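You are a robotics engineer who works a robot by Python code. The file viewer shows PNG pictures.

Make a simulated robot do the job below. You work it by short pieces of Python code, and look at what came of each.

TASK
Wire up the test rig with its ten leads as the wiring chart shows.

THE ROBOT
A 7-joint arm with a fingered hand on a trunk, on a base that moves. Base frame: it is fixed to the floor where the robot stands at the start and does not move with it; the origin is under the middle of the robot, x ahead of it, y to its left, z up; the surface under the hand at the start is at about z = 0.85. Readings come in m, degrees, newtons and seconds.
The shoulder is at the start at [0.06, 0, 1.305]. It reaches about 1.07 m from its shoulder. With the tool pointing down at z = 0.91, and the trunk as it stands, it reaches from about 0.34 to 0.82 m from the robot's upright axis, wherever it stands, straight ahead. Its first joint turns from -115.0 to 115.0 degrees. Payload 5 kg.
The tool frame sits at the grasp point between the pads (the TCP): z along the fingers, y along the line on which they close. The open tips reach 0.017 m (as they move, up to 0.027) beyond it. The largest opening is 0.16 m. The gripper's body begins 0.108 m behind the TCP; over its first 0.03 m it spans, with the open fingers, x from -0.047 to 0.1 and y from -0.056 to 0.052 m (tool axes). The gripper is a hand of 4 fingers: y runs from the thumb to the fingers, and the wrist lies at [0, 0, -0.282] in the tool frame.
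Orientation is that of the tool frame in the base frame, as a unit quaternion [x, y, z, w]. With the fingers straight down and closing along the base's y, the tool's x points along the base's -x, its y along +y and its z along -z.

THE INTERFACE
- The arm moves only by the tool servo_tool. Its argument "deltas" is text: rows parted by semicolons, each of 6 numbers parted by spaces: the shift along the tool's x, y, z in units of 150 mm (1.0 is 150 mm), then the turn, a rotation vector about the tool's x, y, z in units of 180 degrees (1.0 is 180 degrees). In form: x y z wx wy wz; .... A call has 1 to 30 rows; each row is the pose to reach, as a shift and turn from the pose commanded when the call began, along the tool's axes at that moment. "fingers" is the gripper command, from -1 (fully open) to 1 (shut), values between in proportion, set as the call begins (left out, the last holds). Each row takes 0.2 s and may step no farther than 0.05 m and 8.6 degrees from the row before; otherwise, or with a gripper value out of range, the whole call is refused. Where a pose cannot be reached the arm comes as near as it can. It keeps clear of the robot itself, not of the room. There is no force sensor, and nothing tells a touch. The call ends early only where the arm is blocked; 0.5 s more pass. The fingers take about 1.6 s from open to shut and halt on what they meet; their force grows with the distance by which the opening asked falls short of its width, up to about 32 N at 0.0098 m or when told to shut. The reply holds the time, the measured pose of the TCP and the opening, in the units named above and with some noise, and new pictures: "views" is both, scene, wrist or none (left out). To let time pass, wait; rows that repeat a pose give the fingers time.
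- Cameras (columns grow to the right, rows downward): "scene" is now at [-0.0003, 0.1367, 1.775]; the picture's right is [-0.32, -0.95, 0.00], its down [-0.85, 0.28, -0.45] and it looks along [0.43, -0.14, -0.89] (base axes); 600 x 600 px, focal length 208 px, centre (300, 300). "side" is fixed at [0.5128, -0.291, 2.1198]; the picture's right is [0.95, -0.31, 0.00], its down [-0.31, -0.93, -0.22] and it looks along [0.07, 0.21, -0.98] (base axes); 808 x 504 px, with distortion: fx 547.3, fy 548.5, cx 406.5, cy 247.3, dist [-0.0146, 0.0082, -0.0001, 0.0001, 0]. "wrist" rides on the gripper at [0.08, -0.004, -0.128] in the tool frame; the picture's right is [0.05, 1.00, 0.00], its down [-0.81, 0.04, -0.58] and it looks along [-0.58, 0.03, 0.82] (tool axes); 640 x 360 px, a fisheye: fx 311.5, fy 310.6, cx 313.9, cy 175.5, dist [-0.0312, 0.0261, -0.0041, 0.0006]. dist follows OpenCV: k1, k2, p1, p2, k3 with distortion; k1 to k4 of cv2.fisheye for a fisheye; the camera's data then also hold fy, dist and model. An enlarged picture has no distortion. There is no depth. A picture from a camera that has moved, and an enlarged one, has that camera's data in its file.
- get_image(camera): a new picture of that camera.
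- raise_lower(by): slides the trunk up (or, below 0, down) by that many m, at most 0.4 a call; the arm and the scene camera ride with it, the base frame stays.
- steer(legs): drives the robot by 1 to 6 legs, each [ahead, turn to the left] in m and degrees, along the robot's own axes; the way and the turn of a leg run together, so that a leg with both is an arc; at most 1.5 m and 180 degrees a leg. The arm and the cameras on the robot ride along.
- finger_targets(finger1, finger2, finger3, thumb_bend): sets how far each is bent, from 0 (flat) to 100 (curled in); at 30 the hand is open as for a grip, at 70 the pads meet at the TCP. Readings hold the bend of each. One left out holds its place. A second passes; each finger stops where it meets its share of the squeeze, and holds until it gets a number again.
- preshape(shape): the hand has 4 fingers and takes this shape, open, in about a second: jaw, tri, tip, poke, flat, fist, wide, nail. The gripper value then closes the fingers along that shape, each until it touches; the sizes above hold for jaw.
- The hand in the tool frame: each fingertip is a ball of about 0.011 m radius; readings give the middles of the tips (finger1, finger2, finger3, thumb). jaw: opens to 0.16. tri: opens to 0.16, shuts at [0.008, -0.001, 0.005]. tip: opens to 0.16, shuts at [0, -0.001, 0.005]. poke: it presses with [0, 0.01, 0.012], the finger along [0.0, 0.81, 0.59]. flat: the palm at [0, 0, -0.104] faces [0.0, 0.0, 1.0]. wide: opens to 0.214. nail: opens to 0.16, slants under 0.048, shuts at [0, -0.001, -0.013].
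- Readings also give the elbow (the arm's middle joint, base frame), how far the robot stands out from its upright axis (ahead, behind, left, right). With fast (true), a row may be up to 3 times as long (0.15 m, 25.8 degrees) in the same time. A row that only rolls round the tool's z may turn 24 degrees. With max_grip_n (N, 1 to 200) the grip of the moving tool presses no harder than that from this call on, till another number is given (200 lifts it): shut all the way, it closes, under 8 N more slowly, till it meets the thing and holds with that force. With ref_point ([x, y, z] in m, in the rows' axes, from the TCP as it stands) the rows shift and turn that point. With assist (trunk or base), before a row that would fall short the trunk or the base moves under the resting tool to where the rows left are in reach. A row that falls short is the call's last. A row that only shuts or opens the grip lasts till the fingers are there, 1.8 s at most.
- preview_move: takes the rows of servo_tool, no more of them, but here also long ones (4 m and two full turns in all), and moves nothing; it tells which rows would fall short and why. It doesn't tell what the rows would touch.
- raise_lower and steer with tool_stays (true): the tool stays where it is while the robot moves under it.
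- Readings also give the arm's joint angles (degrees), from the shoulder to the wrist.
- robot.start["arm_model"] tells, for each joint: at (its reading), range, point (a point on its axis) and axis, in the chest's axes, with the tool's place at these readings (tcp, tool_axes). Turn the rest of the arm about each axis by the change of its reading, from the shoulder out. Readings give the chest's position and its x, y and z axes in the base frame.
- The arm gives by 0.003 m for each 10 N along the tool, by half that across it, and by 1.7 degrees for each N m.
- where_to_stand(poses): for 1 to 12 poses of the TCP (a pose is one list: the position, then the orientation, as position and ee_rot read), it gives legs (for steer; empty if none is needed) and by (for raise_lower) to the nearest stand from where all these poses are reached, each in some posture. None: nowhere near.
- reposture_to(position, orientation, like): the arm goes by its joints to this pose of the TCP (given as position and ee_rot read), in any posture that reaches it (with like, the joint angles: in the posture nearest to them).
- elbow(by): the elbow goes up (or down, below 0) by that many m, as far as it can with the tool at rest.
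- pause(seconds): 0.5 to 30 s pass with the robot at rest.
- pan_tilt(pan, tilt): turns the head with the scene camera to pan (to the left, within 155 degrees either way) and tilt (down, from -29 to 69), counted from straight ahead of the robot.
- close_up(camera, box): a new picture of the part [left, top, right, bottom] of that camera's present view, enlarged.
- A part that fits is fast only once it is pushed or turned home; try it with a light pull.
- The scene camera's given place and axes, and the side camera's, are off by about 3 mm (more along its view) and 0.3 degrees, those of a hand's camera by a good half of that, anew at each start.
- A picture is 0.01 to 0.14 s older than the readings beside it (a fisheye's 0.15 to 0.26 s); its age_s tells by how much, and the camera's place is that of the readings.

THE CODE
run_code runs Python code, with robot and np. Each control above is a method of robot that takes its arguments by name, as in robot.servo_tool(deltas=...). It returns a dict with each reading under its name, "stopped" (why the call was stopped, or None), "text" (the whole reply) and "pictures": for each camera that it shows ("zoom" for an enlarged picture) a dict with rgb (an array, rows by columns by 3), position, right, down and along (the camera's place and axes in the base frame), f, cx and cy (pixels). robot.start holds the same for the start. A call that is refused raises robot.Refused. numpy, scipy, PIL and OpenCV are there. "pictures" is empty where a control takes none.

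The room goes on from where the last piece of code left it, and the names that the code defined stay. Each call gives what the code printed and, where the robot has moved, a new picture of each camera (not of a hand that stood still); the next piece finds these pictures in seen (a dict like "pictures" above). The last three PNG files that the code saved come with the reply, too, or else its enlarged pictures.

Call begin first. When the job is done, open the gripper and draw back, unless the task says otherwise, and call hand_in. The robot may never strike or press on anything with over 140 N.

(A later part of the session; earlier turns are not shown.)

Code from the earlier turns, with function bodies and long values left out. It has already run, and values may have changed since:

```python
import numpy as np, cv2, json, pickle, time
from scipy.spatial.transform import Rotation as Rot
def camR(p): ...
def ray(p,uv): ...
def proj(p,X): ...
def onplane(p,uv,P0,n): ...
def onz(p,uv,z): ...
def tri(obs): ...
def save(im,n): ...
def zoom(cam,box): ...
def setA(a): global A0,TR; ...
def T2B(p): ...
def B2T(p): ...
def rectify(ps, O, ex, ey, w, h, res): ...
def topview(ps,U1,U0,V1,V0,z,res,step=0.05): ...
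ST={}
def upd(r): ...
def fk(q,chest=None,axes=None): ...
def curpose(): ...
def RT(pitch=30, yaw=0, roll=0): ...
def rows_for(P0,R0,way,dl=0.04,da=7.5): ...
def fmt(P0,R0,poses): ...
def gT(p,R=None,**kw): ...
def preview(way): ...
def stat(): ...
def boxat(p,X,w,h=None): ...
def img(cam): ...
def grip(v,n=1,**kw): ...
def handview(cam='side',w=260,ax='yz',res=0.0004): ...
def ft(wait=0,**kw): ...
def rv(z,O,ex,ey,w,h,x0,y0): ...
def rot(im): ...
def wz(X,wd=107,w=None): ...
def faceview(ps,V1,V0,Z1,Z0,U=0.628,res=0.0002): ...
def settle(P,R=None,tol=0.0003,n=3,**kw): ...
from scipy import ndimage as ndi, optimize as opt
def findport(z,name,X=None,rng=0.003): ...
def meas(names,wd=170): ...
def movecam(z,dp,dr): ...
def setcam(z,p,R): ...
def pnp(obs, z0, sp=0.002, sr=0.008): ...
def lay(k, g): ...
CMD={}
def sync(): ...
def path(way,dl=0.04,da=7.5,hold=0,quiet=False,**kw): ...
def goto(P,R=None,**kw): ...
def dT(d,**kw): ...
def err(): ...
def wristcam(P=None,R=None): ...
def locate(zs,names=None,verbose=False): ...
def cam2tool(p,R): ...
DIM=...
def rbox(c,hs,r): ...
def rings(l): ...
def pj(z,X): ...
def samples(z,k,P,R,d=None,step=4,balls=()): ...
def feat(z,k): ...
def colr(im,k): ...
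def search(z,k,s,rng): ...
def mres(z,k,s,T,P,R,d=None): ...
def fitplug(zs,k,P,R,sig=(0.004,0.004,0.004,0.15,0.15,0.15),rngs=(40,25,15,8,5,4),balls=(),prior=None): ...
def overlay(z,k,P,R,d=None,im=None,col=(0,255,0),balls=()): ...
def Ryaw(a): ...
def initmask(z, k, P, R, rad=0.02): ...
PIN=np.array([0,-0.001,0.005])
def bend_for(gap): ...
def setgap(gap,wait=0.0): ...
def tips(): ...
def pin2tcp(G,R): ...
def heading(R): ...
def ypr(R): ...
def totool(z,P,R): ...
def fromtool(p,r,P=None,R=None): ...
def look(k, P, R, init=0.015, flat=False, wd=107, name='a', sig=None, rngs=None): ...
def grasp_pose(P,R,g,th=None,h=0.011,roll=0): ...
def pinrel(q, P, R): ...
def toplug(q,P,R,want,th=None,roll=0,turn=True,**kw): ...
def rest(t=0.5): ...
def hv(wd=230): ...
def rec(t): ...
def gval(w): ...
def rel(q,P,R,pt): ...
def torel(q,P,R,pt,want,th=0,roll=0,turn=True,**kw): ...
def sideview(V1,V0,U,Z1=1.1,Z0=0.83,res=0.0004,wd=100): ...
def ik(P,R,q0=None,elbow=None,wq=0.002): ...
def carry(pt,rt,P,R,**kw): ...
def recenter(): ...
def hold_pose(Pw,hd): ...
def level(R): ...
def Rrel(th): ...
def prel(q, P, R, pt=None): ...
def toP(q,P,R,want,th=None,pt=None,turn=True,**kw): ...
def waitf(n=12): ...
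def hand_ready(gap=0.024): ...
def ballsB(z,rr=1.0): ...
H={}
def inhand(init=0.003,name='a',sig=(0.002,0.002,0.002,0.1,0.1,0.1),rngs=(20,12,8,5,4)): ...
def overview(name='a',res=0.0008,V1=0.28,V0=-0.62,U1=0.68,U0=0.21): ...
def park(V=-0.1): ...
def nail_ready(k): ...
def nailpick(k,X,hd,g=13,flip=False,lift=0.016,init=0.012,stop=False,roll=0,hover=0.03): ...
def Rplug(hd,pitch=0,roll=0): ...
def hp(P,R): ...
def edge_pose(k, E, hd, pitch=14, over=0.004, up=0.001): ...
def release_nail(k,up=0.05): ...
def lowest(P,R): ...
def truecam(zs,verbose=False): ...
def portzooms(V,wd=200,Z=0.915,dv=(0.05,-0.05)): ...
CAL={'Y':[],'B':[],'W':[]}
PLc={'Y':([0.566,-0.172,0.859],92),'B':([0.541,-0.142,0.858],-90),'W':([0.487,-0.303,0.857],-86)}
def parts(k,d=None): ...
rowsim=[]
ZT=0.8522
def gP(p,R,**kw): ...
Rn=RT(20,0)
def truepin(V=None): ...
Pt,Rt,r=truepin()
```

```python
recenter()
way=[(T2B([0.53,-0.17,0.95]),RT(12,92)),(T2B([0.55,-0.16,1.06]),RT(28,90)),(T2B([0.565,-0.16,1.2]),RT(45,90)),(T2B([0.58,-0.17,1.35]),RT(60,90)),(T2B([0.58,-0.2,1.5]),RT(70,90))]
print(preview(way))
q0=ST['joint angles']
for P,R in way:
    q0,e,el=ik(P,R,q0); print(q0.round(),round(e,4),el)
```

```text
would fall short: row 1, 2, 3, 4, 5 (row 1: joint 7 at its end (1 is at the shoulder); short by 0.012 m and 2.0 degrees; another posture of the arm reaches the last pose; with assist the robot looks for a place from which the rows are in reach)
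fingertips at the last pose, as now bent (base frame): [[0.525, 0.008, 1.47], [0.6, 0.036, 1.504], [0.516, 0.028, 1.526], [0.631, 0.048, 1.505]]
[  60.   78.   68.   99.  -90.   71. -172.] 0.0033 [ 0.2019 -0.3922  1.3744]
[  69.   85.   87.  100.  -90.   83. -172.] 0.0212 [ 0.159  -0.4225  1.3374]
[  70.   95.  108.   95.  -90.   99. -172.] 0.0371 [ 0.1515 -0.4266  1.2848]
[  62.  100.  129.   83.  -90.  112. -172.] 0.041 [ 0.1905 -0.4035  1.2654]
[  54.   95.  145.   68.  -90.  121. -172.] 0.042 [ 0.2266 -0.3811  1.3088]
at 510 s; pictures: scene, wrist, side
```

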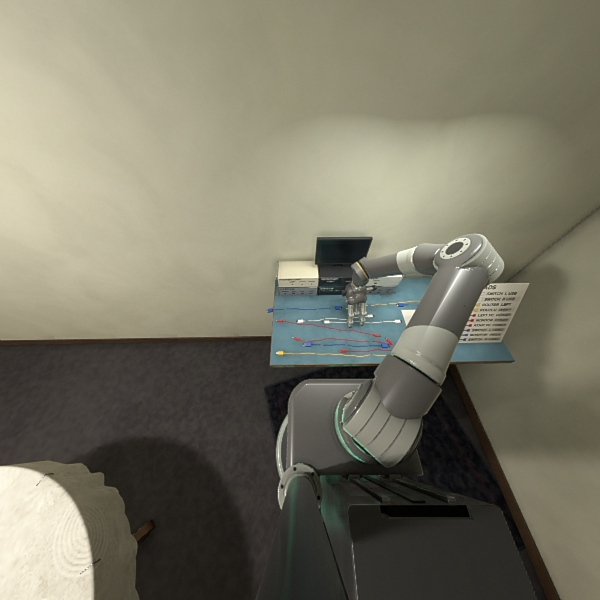

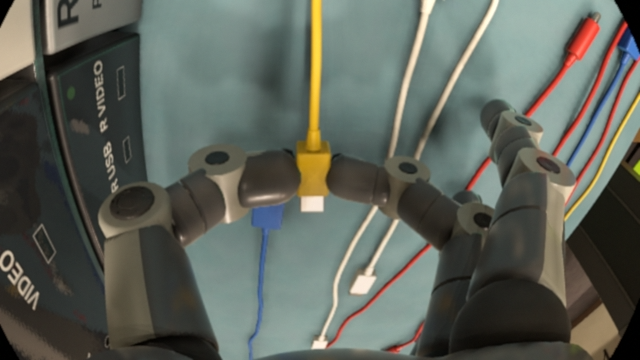

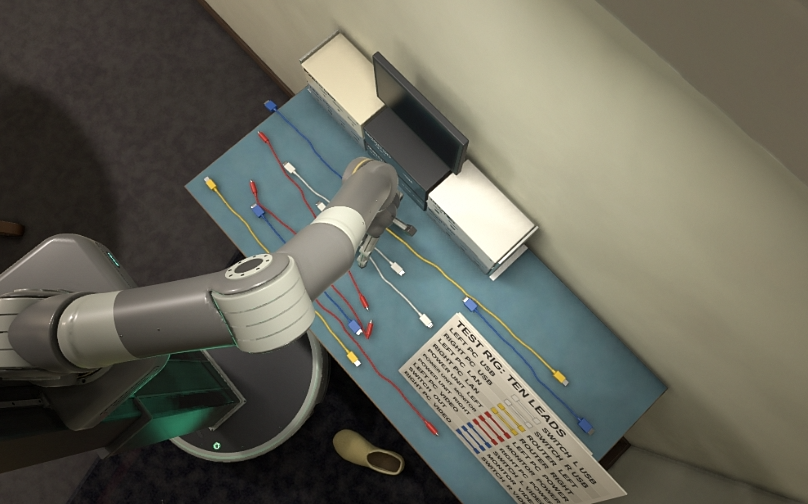

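```python
def sweep(qa,qb,n=11):
    ch,ax=np.array(ST['chest position']),ST['chest axes']
    for s_ in np.linspace(0,1,n):
        p,r,pts=fk(np.array(qa)*(1-s_)+np.array(qb)*s_,ch,ax); r=TR.T@r
        print('%.1f'%s_,'tcp',B2T(p).round(3),'z',r[:,2].round(2),'-x',(-r[:,0]).round(2),'wrist',B2T(pts[5]).round(2))
Pa,Ra=T2B([0.42,-0.2,1.03]),RT(10,70)
print(preview([(T2B([0.52,-0.185,0.95]),RT(0,85)),(Pa,Ra)]))
qa,e,el=ik(Pa,Ra); print(qa.round(),e,el)
Pb,Rb=T2B([0.42,-0.18,1.08]),RT(25,85)
qb,e,el=ik(Pb,Rb,[20.7,31.5,0.5,101,-124.6,-76.6,-19.2]); print(qb.round(),e,el)
sweep(qa,qb)
```

```text
every row is in reach
fingertips at the last pose, as now bent (base frame): [[0.372, -0.046, 1.019], [0.45, -0.014, 1.041], [0.368, 0.013, 1.029], [0.483, -0.012, 1.043]]
[  68.   44.   56.  121.  -55.   45. -158.] 4.917467574628905e-06 [ 0.1198 -0.3309  1.5693]
[  23.   28.   -5.  116. -131.  -60.  -32.] 2.5850872493413355e-06 [ 0.184  -0.1651  1.6309]
0.0 tcp [ 0.42 -0.2   1.03] z [ 0.06  0.16 -0.98] -x [0.34 0.93 0.17] wrist [ 0.4  -0.25  1.31]
0.1 tcp [ 0.459 -0.232  1.019] z [ 0.19  0.06 -0.98] -x [0.36 0.92 0.12] wrist [ 0.41 -0.25  1.3 ]
0.2 tcp [ 0.497 -0.252  1.019] z [ 0.32 -0.   -0.95] -x [0.36 0.93 0.12] wrist [ 0.41 -0.25  1.29]
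0.3 tcp [ 0.529 -0.258  1.026] z [ 0.43 -0.01 -0.9 ] -x [0.33 0.93 0.15] wrist [ 0.41 -0.26  1.28]
0.4 tcp [ 0.553 -0.252  1.037] z [ 0.51  0.03 -0.86] -x [0.27 0.94 0.2 ] wrist [ 0.41 -0.26  1.28]
0.5 tcp [ 0.565 -0.236  1.047] z [ 0.55  0.11 -0.83] -x [0.2  0.95 0.26] wrist [ 0.41 -0.27  1.28]
0.6 tcp [ 0.563 -0.215  1.056] z [ 0.54  0.21 -0.81] -x [0.12 0.94 0.32] wrist [ 0.41 -0.27  1.29]
0.7 tcp [ 0.546 -0.194  1.062] z [ 0.48  0.3  -0.82] -x [0.06 0.92 0.38] wrist [ 0.41 -0.28  1.29]
0.8 tcp [ 0.515 -0.179  1.066] z [ 0.37  0.38 -0.85] -x [0.03 0.91 0.42] wrist [ 0.41 -0.29  1.3 ]
0.9 tcp [ 0.472 -0.173  1.071] z [ 0.22  0.42 -0.88] -x [0.04 0.9  0.44] wrist [ 0.41 -0.29  1.32]
1.0 tcp [ 0.42 -0.18  1.08] z [ 0.04  0.42 -0.91] -x [0.08 0.9  0.42] wrist [ 0.41 -0.3   1.34]
at 510 s; pictures: scene, wrist, side
```

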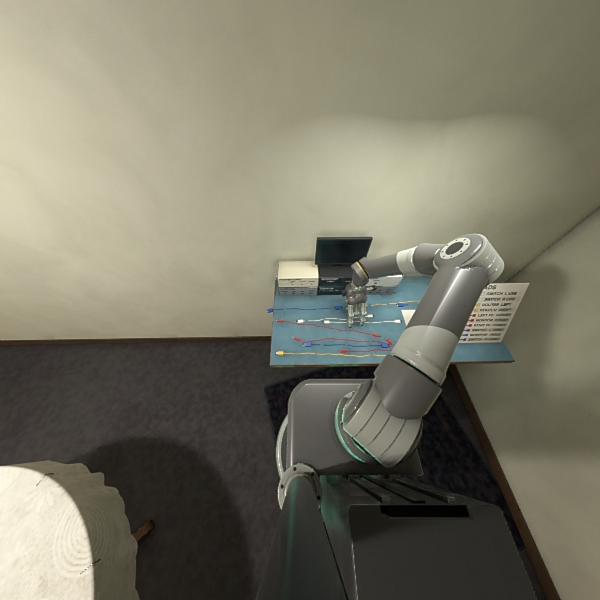

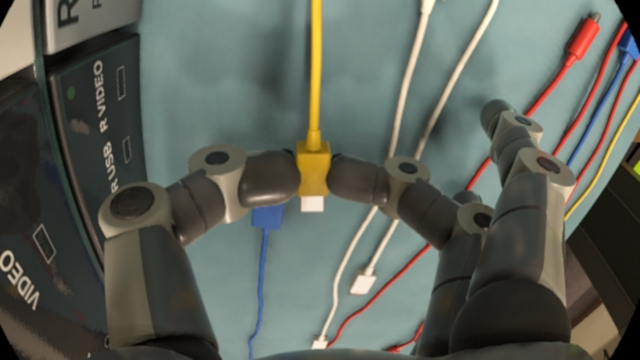

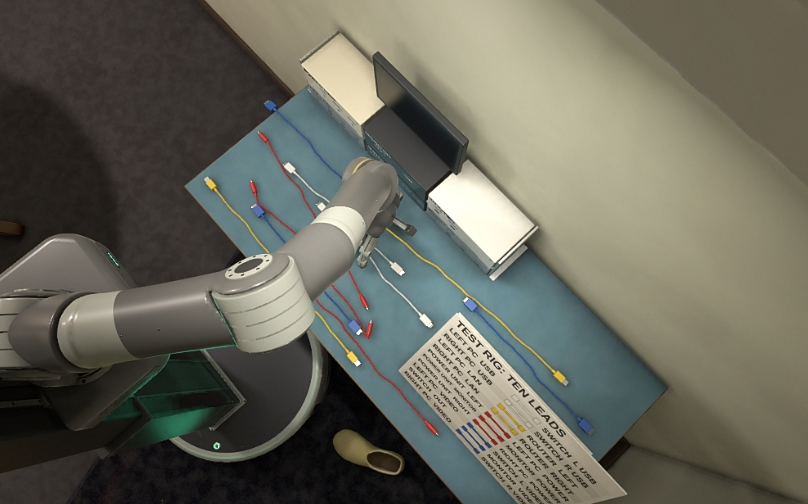

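```python
lib19=r'''
def fkq(q):
    p,r,pts=fk(q,np.array(ST['chest position']),ST['chest axes']); return p,r
def repost(P,R,like):
    r=upd(robot.reposture_to(position=[float(x) for x in P],orientation=[float(x) for x in Rot.from_matrix(R).as_quat()],like=[float(x) for x in like]))
    rest(); CMD['P'],CMD['R']=np.array(P),R; print('repost',ST['joint angles'],err()); recenter(); return r
def okpath(way):
    t=preview(way); ok=t.startswith('every row'); 
    if not ok: print(t)
    return ok
'''
open('lib19.py','w').write(lib19); exec(lib19)
P3,R3=fkq(qa*0.75+qb*0.25); q7_=qa*0.25+qb*0.75; P7,R7=fkq(q7_)
w_=[(T2B([0.52,-0.19,0.94]),RT(0,88)),(P3,R3)]
if okpath(w_):
    path(w_,dl=0.015,da=4); rest(); stat()
    sweep(ST['joint angles'],q7_,5)
    repost(P7,R7,q7_); stat()
    print(okpath(way[2:]))
```

```text
T pos [ 0.5134 -0.2573  1.0214] z [ 0.3777 -0.0132 -0.9258] y [-0.8576  0.372  -0.3552] w 0.0103 bend [27.0, 73.0, 27.0, 58.0] q [55.7, 40.7, 39.3, 120.2, -75.4, 17.6, -124.0] t 513.8
0.0 tcp [ 0.512 -0.257  1.014] z [ 0.38 -0.01 -0.93] -x [0.35 0.93 0.13] wrist [ 0.41 -0.25  1.27]
0.2 tcp [ 0.545 -0.253  1.028] z [ 0.49  0.02 -0.87] -x [0.29 0.94 0.19] wrist [ 0.41 -0.26  1.27]
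0.5 tcp [ 0.562 -0.235  1.042] z [ 0.55  0.11 -0.83] -x [0.2  0.95 0.26] wrist [ 0.41 -0.27  1.28]
0.8 tcp [ 0.557 -0.209  1.054] z [ 0.53  0.23 -0.82] -x [0.11 0.94 0.34] wrist [ 0.41 -0.28  1.28]
1.0 tcp [ 0.531 -0.186  1.063] z [ 0.43  0.35 -0.83] -x [0.04 0.91 0.4 ] wrist [ 0.41 -0.28  1.3 ]
Traceback (most recent call last):
  File "code48", line 19, in <module>
    repost(P7,R7,q7_); stat()
    ~~~~~~^^^^^^^^^^^
Refused: it found no way there; nothing moved
at 514 s; pictures: scene, wrist, side
```

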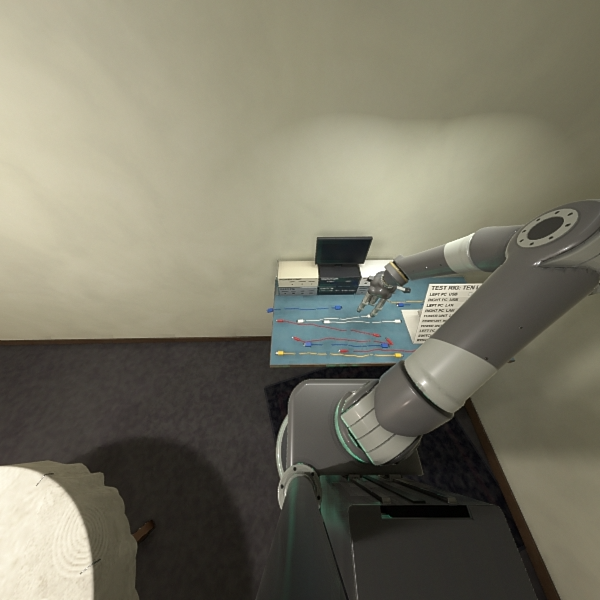

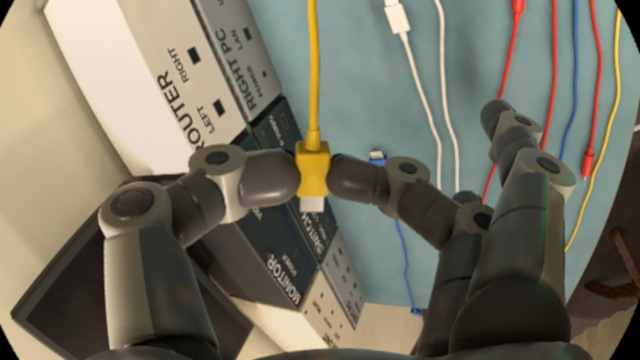

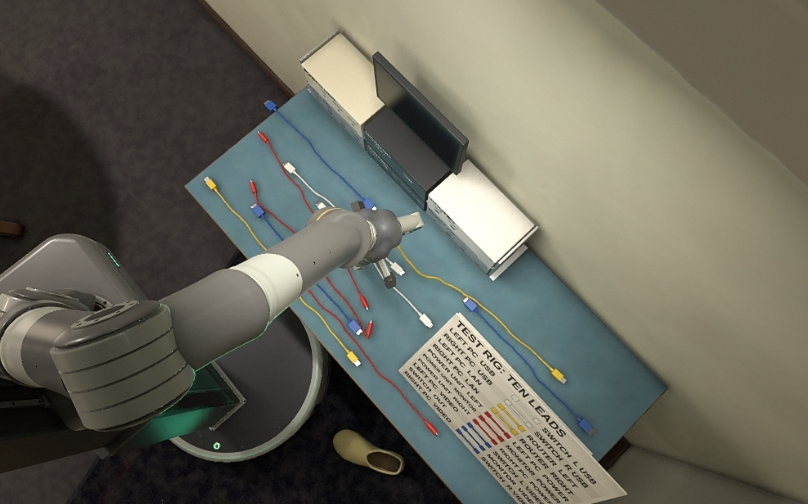

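```python
recenter()
qc=np.array(ST['joint angles']); dP=curpose()[0]-fkq(qc)[0]
w_=[fkq(qc*(1-s_)+q7_*s_) for s_ in np.linspace(0,1,9)[1:]]; w_=[(p+dP,r) for p,r in w_]
print(okpath(w_+way[2:]))
for p,r in w_:
    path([(p,r)],dl=0.015,da=4); print(ST['joint angles'])
print(okpath(way[2:]))
```

```text
True
[52.0, 39.2, 34.3, 120.0, -80.8, 10.0, -114.6]
[50.1, 38.8, 31.8, 119.4, -89.5, 4.7, -103.5]
[48.7, 38.1, 29.8, 119.0, -73.5, -0.4, -117.8]
[58.7, 42.4, 41.6, 118.5, -76.7, 4.5, -123.0]
[67.7, 49.0, 53.2, 117.9, -74.7, 12.0, -135.0]
[72.9, 54.0, 60.1, 117.8, -71.6, 17.9, -145.6]
[76.6, 58.1, 65.4, 117.6, -68.3, 24.8, -155.5]
[78.8, 61.0, 69.1, 117.3, -65.1, 32.1, -163.5]
would fall short: row 1, 2, 3 (row 1: joint 7 at its end (1 is at the shoulder); short by 0.092 m and 24.0 degrees; another posture of the arm reaches the last pose; with assist the robot looks for a place from which the rows are in reach)
fingertips at the last pose, as now bent (base frame): [[0.527, 0.01, 1.47], [0.601, 0.039, 1.504], [0.518, 0.03, 1.526], [0.632, 0.051, 1.505]]
False
at 523 s; pictures: scene, wrist, side
```

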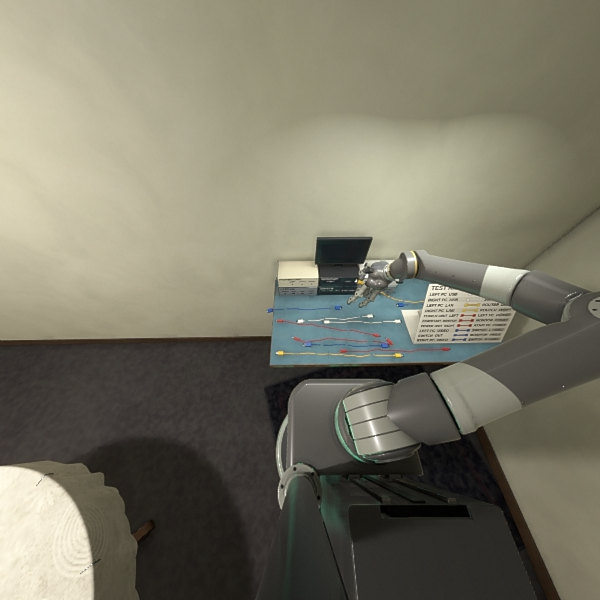

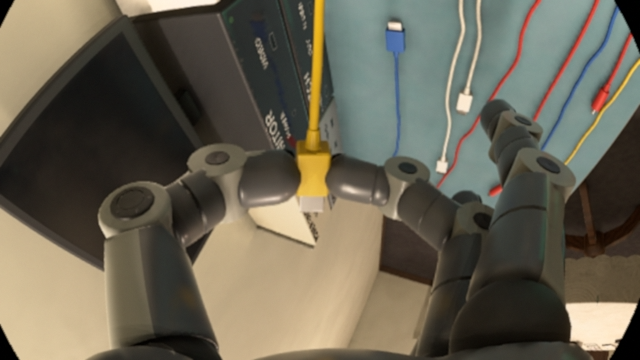

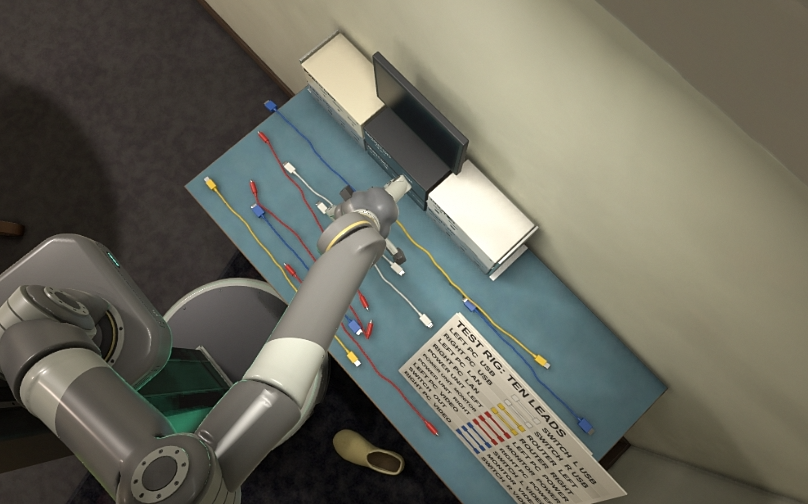

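```python
path(w_[-2::-1]+[(P3,R3)],dl=0.015,da=4); rest(); stat()
def rows_ok(way,dl=0.04,da=7.5):
    P0,R0=CMD['P'],CMD['R']; poses=rows_for(P0,R0,way,dl,da)
    if len(poses)>30: print('rows',len(poses)); return None
    t=robot.preview_move(deltas=fmt(P0,R0,poses))['text']; ok=t.startswith('every')
    if not ok: print(t.split('\n')[0])
    return ok
qc=np.array(ST['joint angles']); dP=curpose()[0]-fkq(qc)[0]
w_=[fkq(qc*(1-s_)+qb*s_) for s_ in np.linspace(0,0.8,7)[1:]]; w_=[(p+dP,r) for p,r in w_]
print([B2T(p).round(3) for p,r in w_])
print(rows_ok(w_+way[2:3],dl=0.025,da=5))
```

```text
T pos [ 0.5141 -0.2566  1.022 ] z [ 0.3804 -0.011  -0.9248] y [-0.8547  0.3777 -0.3561] w 0.0102 bend [27.0, 73.0, 27.0, 58.0] q [54.2, 39.9, 37.4, 120.0, -71.9, 16.1, -125.9] t 527.1
[array([ 0.542, -0.256,  1.034]), array([ 0.56 , -0.244,  1.046]), array([ 0.565, -0.225,  1.057]), array([ 0.555, -0.204,  1.065]), array([ 0.531, -0.185,  1.07 ]), array([ 0.493, -0.174,  1.075])]
True
at 527 s; pictures: scene, wrist, side
```

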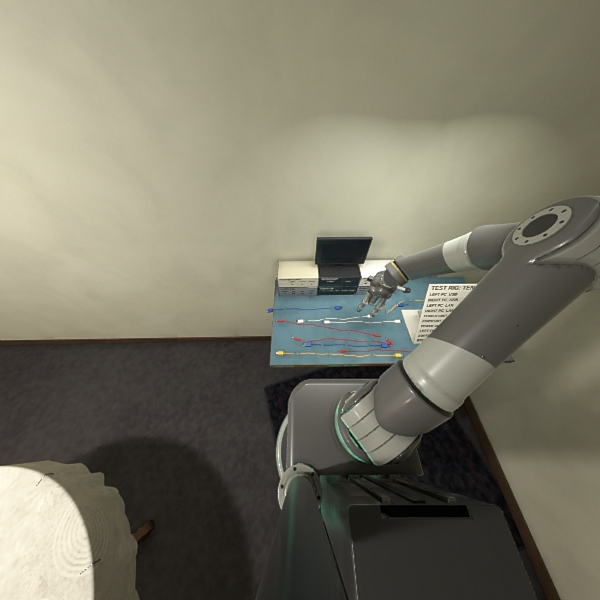

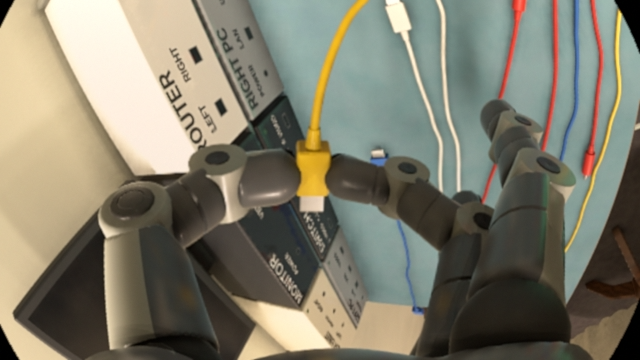

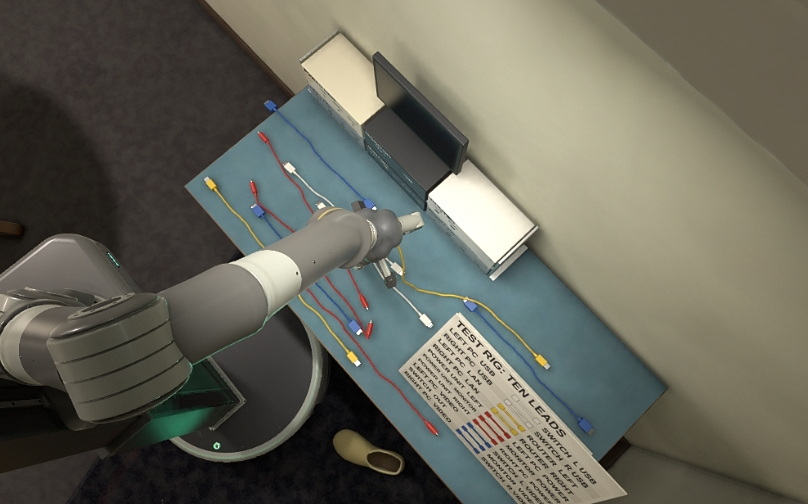

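```python
path(w_+way[2:3],dl=0.025,da=5); rest(); stat(); print(B2T(ST['elbow']))
print(rows_ok(way[3:],dl=0.015,da=5))
```

```text
T pos [ 0.5635 -0.1608  1.1996] z [ 0.0059  0.7105 -0.7037] y [-1.      0.0056 -0.0027] w 0.0101 bend [27.0, 73.0, 27.0, 58.0] q [34.6, 42.9, 14.0, 80.2, -119.1, -95.7, -6.4] t 532.5
[ 0.2268 -0.2354  1.5663]
True
at 533 s; pictures: scene, wrist, side
```

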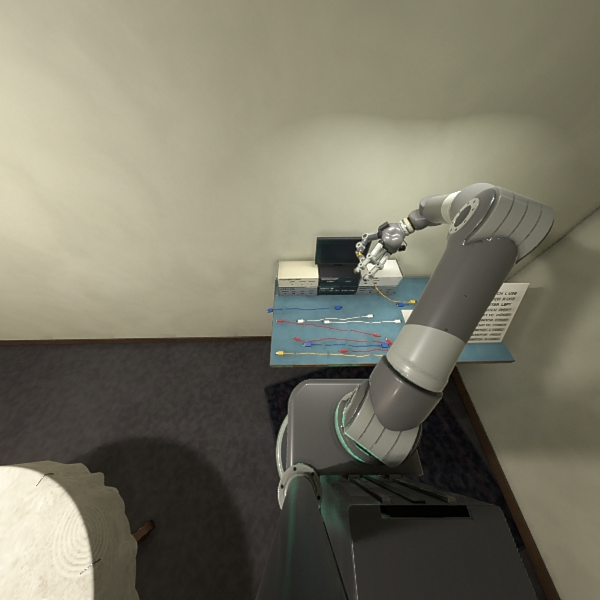

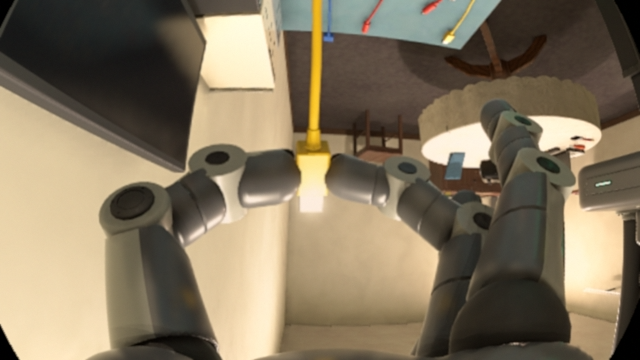

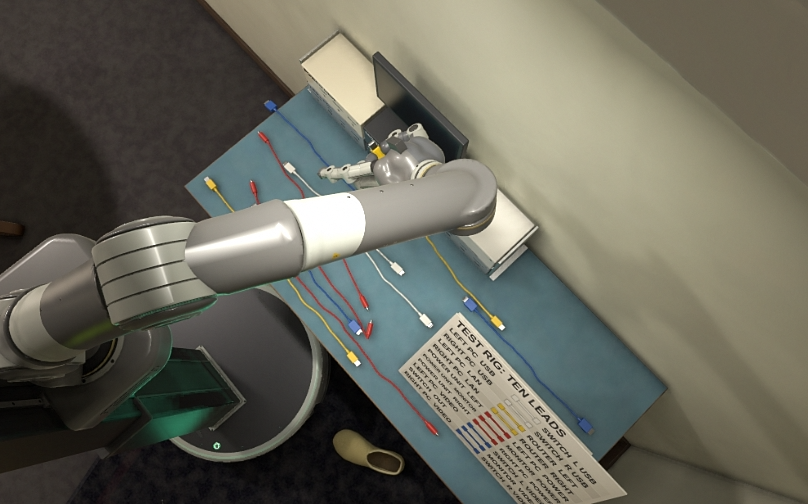

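```python
path(way[3:],dl=0.015,da=5); rest(1); recenter()
w2=[(T2B([0.45,-0.26,1.5]),RT(70,90)),(T2B([0.39,-0.35,1.49]),RT(70,90))]
print(rows_ok(w2,dl=0.01))
path(w2,dl=0.01); rest(3); stat(); print(B2T(ST['elbow']))
s=img('scene'); z1=zoom('scene',boxat(s,T2B([0.39,-0.35,0.95]),120)); s=img('side'); z2=zoom('side',boxat(s,T2B([0.39,-0.37,0.92]),240))
save(z1,'a'); save(z2,'b')
```

```text
True
T pos [ 0.3882 -0.3516  1.4911] z [ 0.0011  0.9418 -0.3363] y [-1.     -0.0001 -0.0035] w 0.0101 bend [27.0, 73.0, 27.0, 58.0] q [82.8, 67.1, 93.6, 55.8, -102.3, -164.4, 81.9] t 548.9
[ 0.0641 -0.422   1.4636]
at 550 s; pictures: scene, wrist, side, a.png, b.png
```

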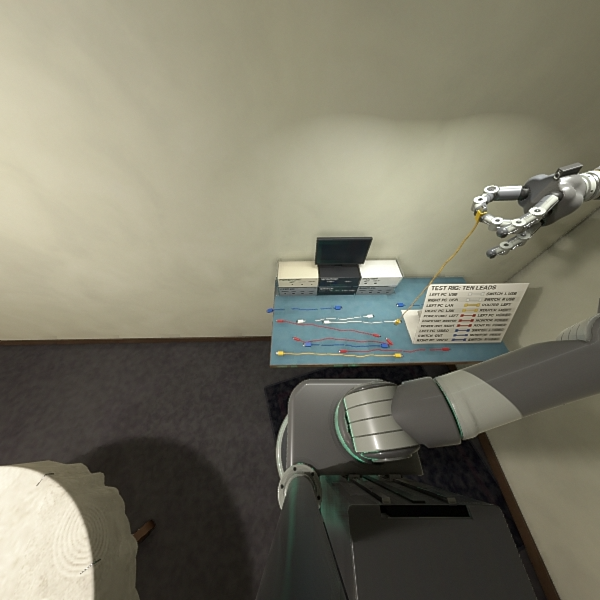

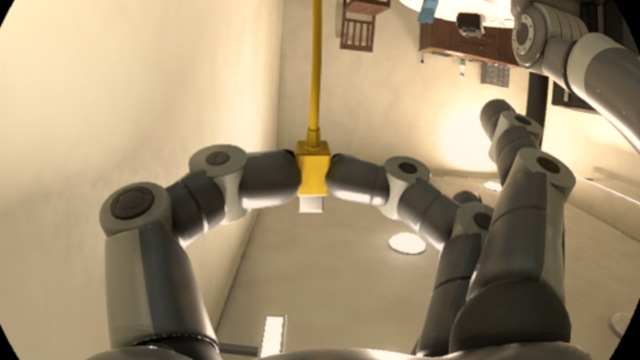

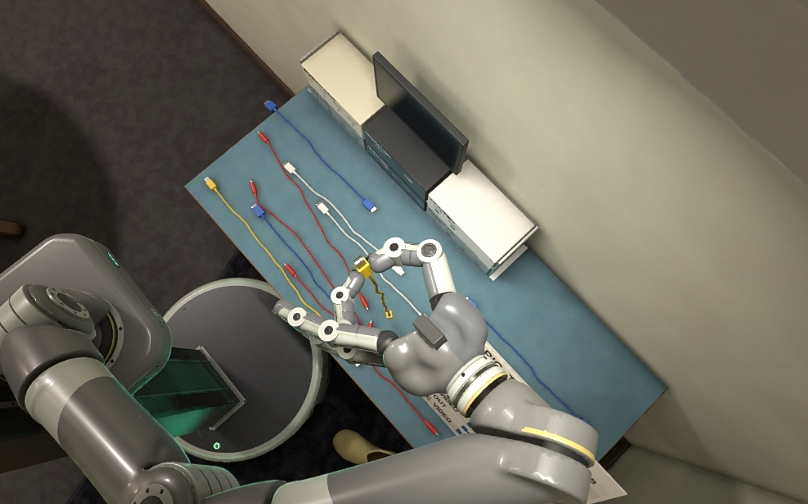

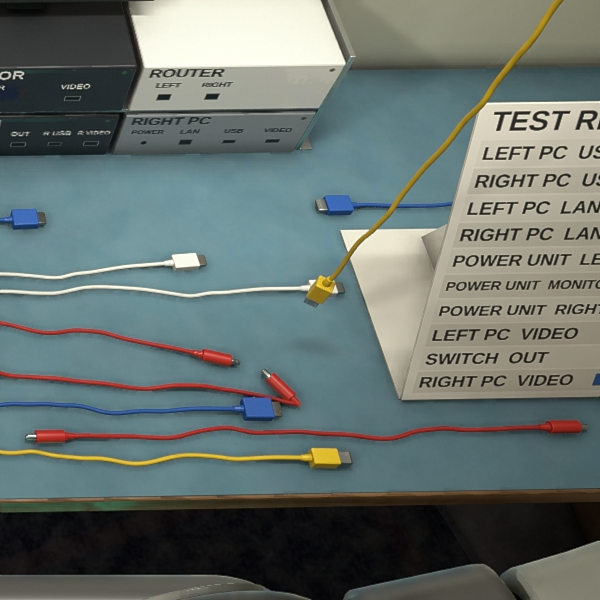

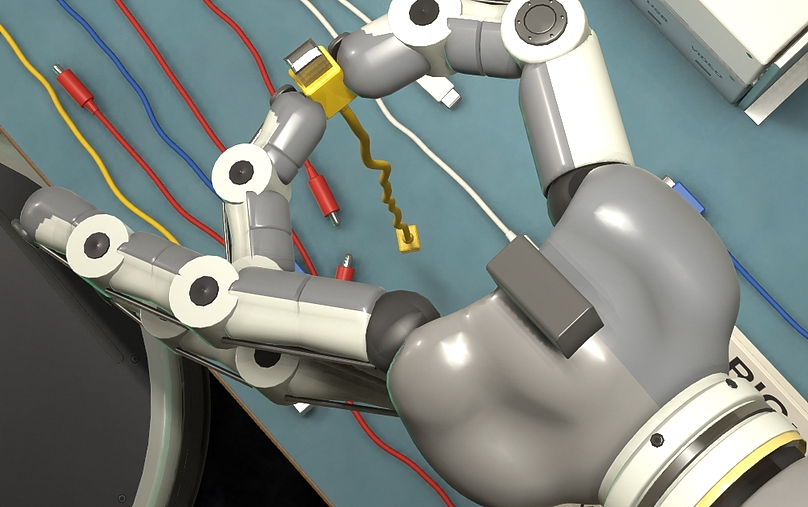

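```python
X,e=tri([(z1,(318,293)),(z2,(409,238))]); print(B2T(X),e)
s=img('scene'); z1=zoom('scene',boxat(s,X,100)); s=img('side'); z2=zoom('side',boxat(s,X,134))
def crop(z,X,r=40,s=5):
    u,v=np.round(proj(z,X)).astype(int); im=cv2.copyMakeBorder(z['rgb'],r,r,r,r,cv2.BORDER_REPLICATE)
    return cv2.resize(im[v:v+2*r,u:u+2*r],None,fx=s,fy=s,interpolation=cv2.INTER_CUBIC)
for a in range(0,180,30):
    R=Rplug(a,89,0); P=X+R[:,0]*0.012
    Pq,Rq,qq=fitplug([z1,z2],'Y',P,R,sig=(0.005,0.005,0.005,0.3,0.2,0.2),rngs=(20,12,8,5,4))
    y=TR.T@Rq[:,1]; print(a,'wide axis',np.degrees(np.arctan2(y[1],y[0])).round(),'x',(TR.T@Rq[:,0]).round(2),round(qq['inl'],2),round(qq['cost'],1))
save(np.hstack([crop(z1,X),crop(z2,X)]),'a')
```

```text
[ 0.3973 -0.3683  0.9482] [0.00016707604214871277, 0.00016707604214873418]
0 wide axis 58.0 x [ 0.02  0.03 -1.  ] 0.91 10.7
30 wide axis 135.0 x [-0.08 -0.03 -1.  ] 0.61 27.8
60 wide axis 149.0 x [ 0.01  0.04 -1.  ] 0.67 25.1
90 wide axis 151.0 x [ 0.06 -0.   -1.  ] 0.87 17.9
120 wide axis -122.0 x [ 0.01  0.02 -1.  ] 0.92 11.1
150 wide axis -122.0 x [-0.    0.05 -1.  ] 0.91 9.5
at 550 s; pictures: a.png
```

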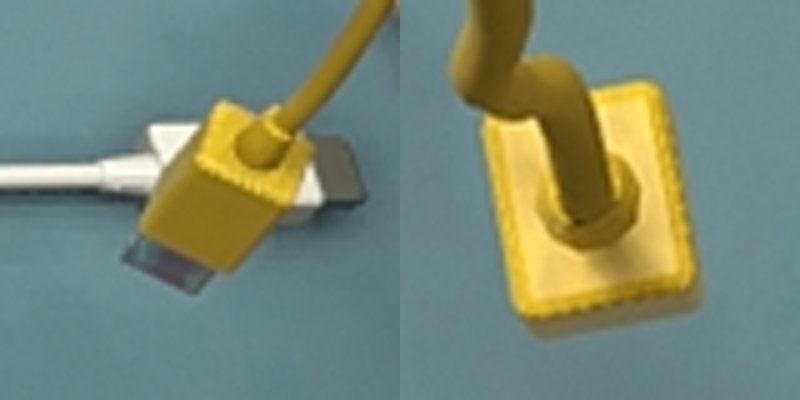

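```python
recenter()
w2=[(T2B([0.39,-0.39,1.47]),RT(75,40))]; print(rows_ok(w2,dl=0.01,da=3)); path(w2,dl=0.01,da=3); rest(3); stat()
def hang(X,a0):
    s=img('scene'); z1=zoom('scene',boxat(s,X,100)); s=img('side'); z2=zoom('side',boxat(s,X,134))
    R=Rplug(a0-90,89,0); P=X+R[:,0]*0.012
    Ps=[initmask(z,H['k'],P,R,0.03) for z in (z1,z2)]; P,e=tri([(z,pj(z,p[None])[0]) for z,p in zip((z1,z2),Ps)])
    best=None
    for a in (-30,0,30,60,90):
        Pq,Rq,qq=fitplug([z1,z2],H['k'],P,Rplug(a0-90+a,89,0),sig=(0.005,0.005,0.005,0.3,0.2,0.2),rngs=(20,12,8,5,4))
        if best is None or qq['cost']<best[2]['cost']: best=(Pq,Rq,qq)
    Pq,Rq,qq=best; y=TR.T@Rq[:,1]; print('hang',B2T(Pq),'wide axis',np.degrees(np.arctan2(y[1],y[0])).round(),round(qq['inl'],2),e)
    save(np.hstack([crop(z1,Pq),crop(z2,Pq)]),'a'); return Pq,Rq
Pq,Rq=hang(T2B([0.385,-0.405,0.925]),8)
```

```text
would fall short: row 16, 17 (row 16: joint 1, 5 at its end (1 is at the shoulder); short by 0.004 m and 5.0 degrees; another posture of the arm reaches the last pose; with assist the robot looks for a place from which the rows are in reach)
False
T pos [ 0.3911 -0.391   1.4701] z [ 0.7405  0.6188 -0.2621] y [-0.6415  0.7671 -0.0012] w 0.0099 bend [27.0, 73.0, 27.0, 58.0] q [112.8, 28.1, 59.8, 97.3, -98.9, -99.0, 11.3] t 557.2
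hang [ 0.3798 -0.3994  0.9207] wide axis 58.0 0.96 [0.00027433720921816334, 0.0002743372092181088]
at 557 s; pictures: scene, wrist, side, a.png
```

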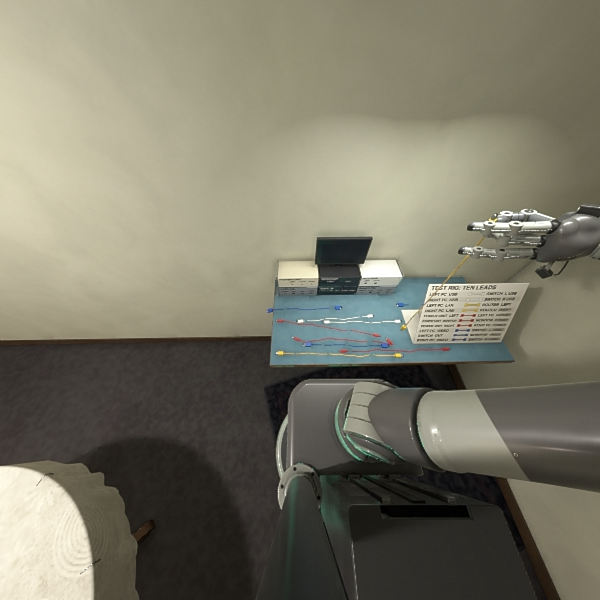

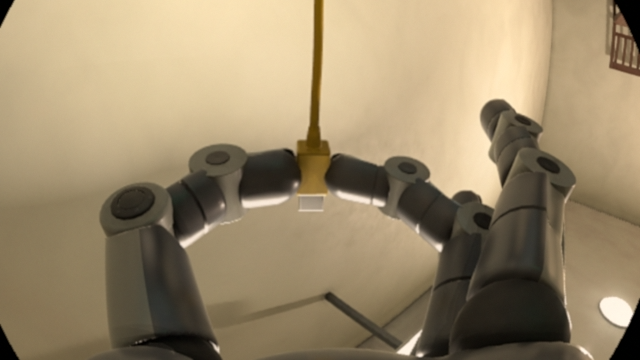

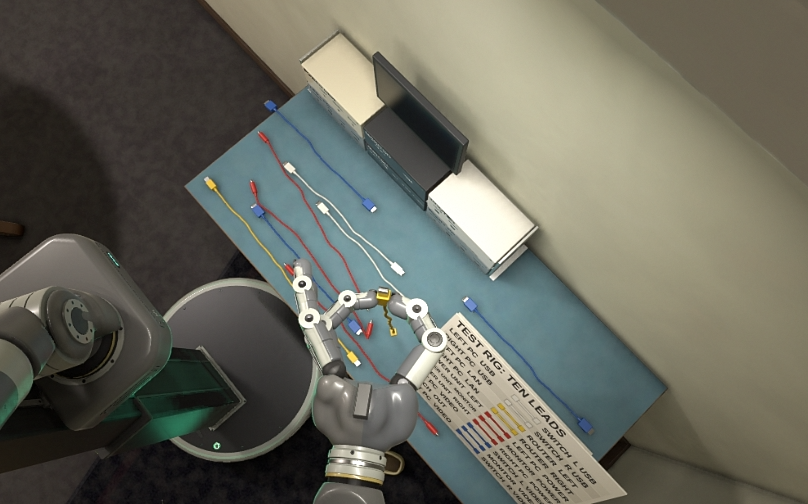

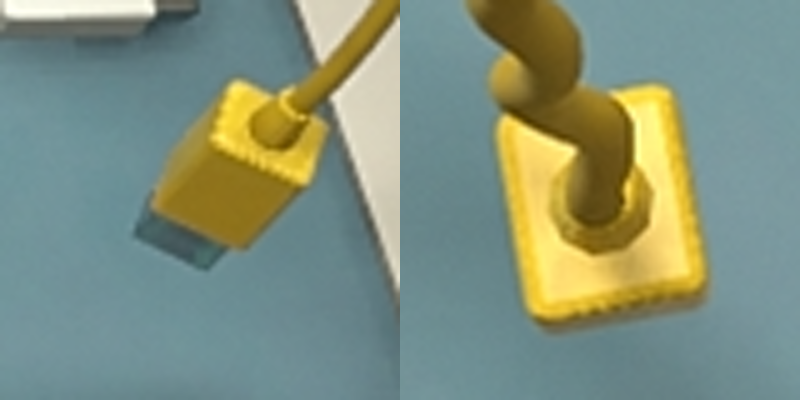

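```python
recenter(); c=B2T(CMD['P'])
p1=c+[0.035,-0.012,0]; p2=p1+[0,0,-0.053]; d=np.array([np.cos(np.radians(148)),np.sin(np.radians(148)),0])
w2=[(T2B(p1),RT(70,60)),(T2B(p2),RT(70,62))]; print(rows_ok(w2,dl=0.005,da=3)); path(w2,dl=0.005,da=3); rest(3)
w3=[(T2B(p2+d*0.03+[0,0,-0.004]),RT(70,66)),(T2B(p2+d*0.12+[0,0,-0.02]),RT(70,76)),(T2B(p2+d*0.15+[0,0,-0.06]),RT(68,84))]
print(rows_ok(w3,dl=0.008,da=3)); path(w3,dl=0.008,da=3); rest(1); stat()
s=img('scene'); z1=zoom('scene',boxat(s,T2B([0.39,-0.38,0.88]),100)); save(z1,'a')
```

```text
True
True
T pos [ 0.2974 -0.3236  1.3559] z [ 0.094   0.9219 -0.3759] y [-0.9949  0.1012 -0.0007] w 0.0097 bend [27.0, 73.0, 27.0, 58.0] q [96.8, 40.9, 53.9, 91.6, -109.4, -133.5, 14.7] t 571.0
at 571 s; pictures: scene, wrist, side, a.png
```

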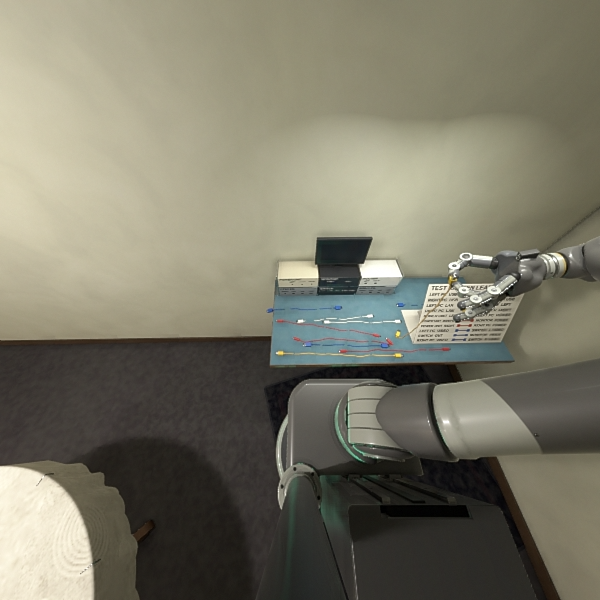

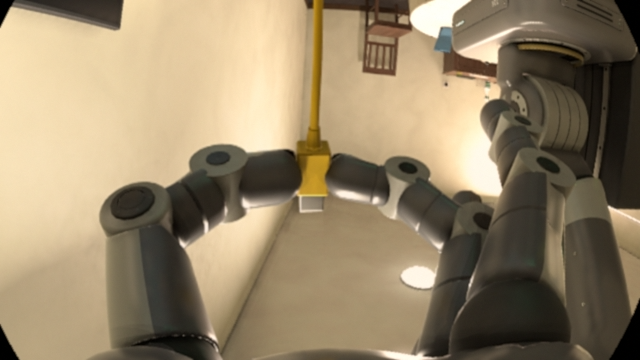

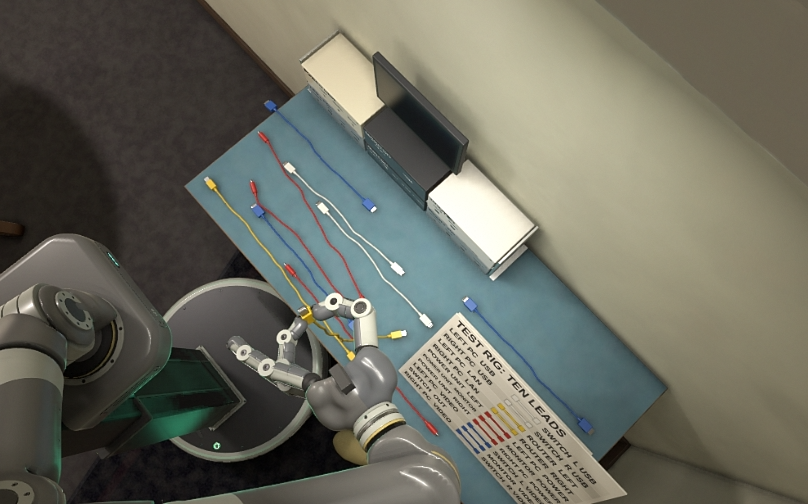

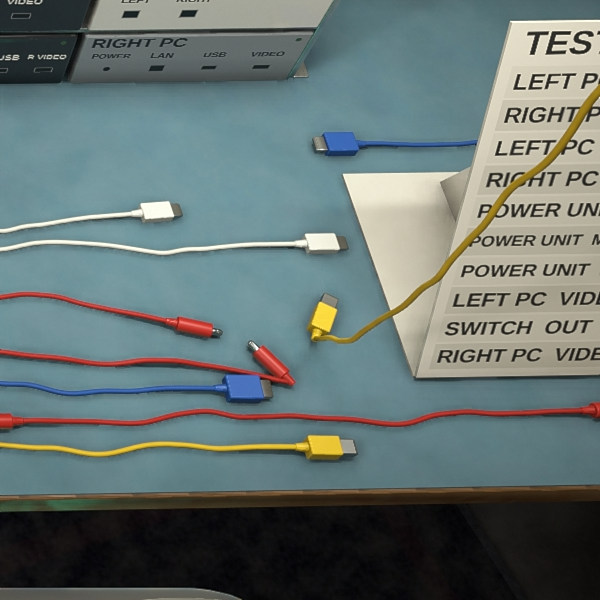

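```python
recenter()
w3=[]
for a in (72,60,48,36,24,14,7):
    ar=np.radians(a); rad=0.53
    w3.append((T2B([0.40-0.03*np.sin(ar),-0.39+rad*np.cos(ar),ZT+0.005+rad*np.sin(ar)]),RT(max(0,a-7),88)))
print(okpath(w3)); path(w3,dl=0.015,da=4); rest(1); stat(); recenter()
inhand(); print(ST['fingertips'])
ft(1,finger1=0,finger3=0); waitf(); print(ST['bend'],ST['fingertips']); inhand()
```

```text
True
T pos [0.3989 0.1368 0.9212] z [ 0.004   0.0049 -1.    ] y [-0.9993  0.0385 -0.0039] w 0.0097 bend [27.0, 73.0, 27.0, 58.0] q [-42.8, 45.9, -16.9, 116.9, -139.0, -25.1, 5.9] t 584.0
plug Y T [0.4001 0.1467 0.932 ] ypr [88.5  2.1 -3.3] inl 0.84 n 198 sd [0.1  0.02 0.11 0.22 0.16 0.08]
   in hand [-11.2973   1.2934 -14.3191] [-0.5  2.3  3.2] t 584.0
[[0.0299, 0.0945, 0.0042], [-0.0002, 0.0147, -0.0117], [-0.0299, 0.0947, 0.0048], [-0.0003, -0.0177, -0.0137]]
[15.0, 73.0, 13.0, 58.0] [[0.0299, 0.1103, -0.0037], [-0.0002, 0.0147, -0.0117], [-0.0304, 0.1108, -0.0045], [-0.0003, -0.0177, -0.0137]]
plug Y T [0.4001 0.1467 0.9321] ypr [88.6  2.1 -2.9] inl 0.83 n 196 sd [0.1  0.02 0.11 0.22 0.17 0.09]
   in hand [-11.2467   1.2013 -14.4181] [-0.7  2.3  2.8] t 586.4
at 586 s; pictures: scene, wrist, side, a.png
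```

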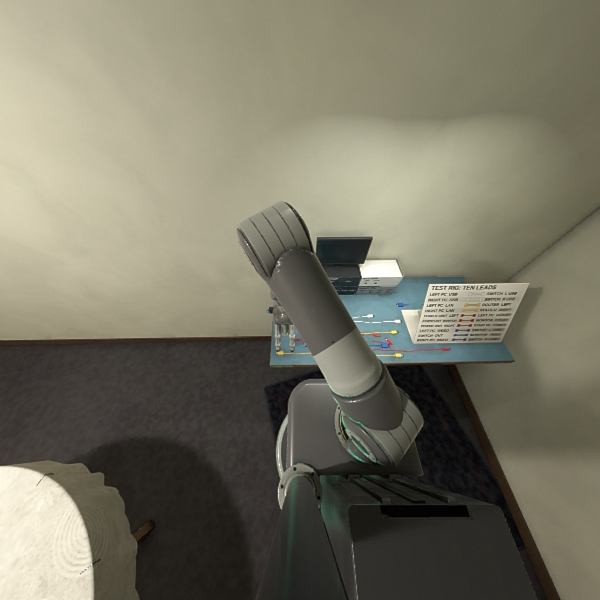

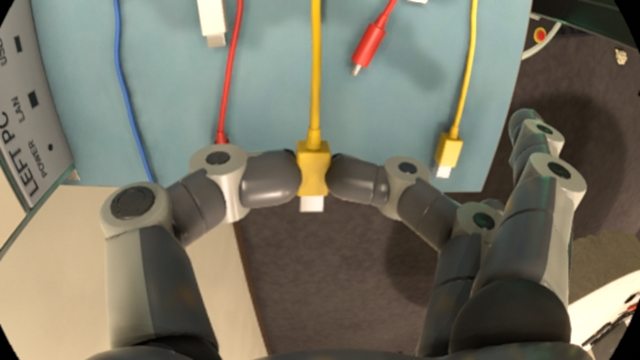

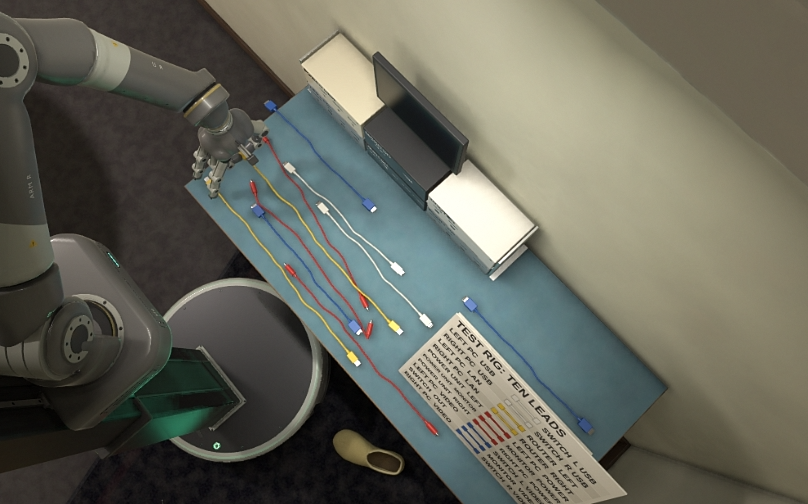

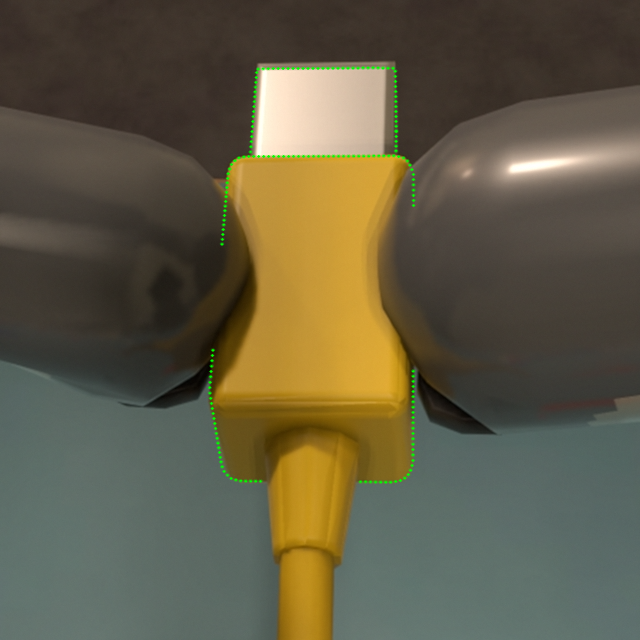

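```python
rest(3); print(ST['bend'],ST['fingertips'])
Pn,Rn=T2B([0.40,0.137,ZT+0.009]),RT(0,88,4)
print(lowest(Pn,Rn))
goto(Pn,Rn,dl=0.012); rest(); print(err())
release_nail('Y'); park(); ps=overview()
```

```text
[15.0, 73.0, 13.0, 58.0] [[0.0299, 0.1103, -0.0037], [-0.0002, 0.0147, -0.0117], [-0.0304, 0.1108, -0.0045], [-0.0003, -0.0177, -0.0137]]
[np.float64(8.9), np.float64(10.2), np.float64(9.7), np.float64(9.9)]
(array([-1.7761, -1.5485,  0.3   ]), array([-0.2481, -0.1475, -0.1962]))
at 598 s; pictures: scene, wrist, side, a.png
```

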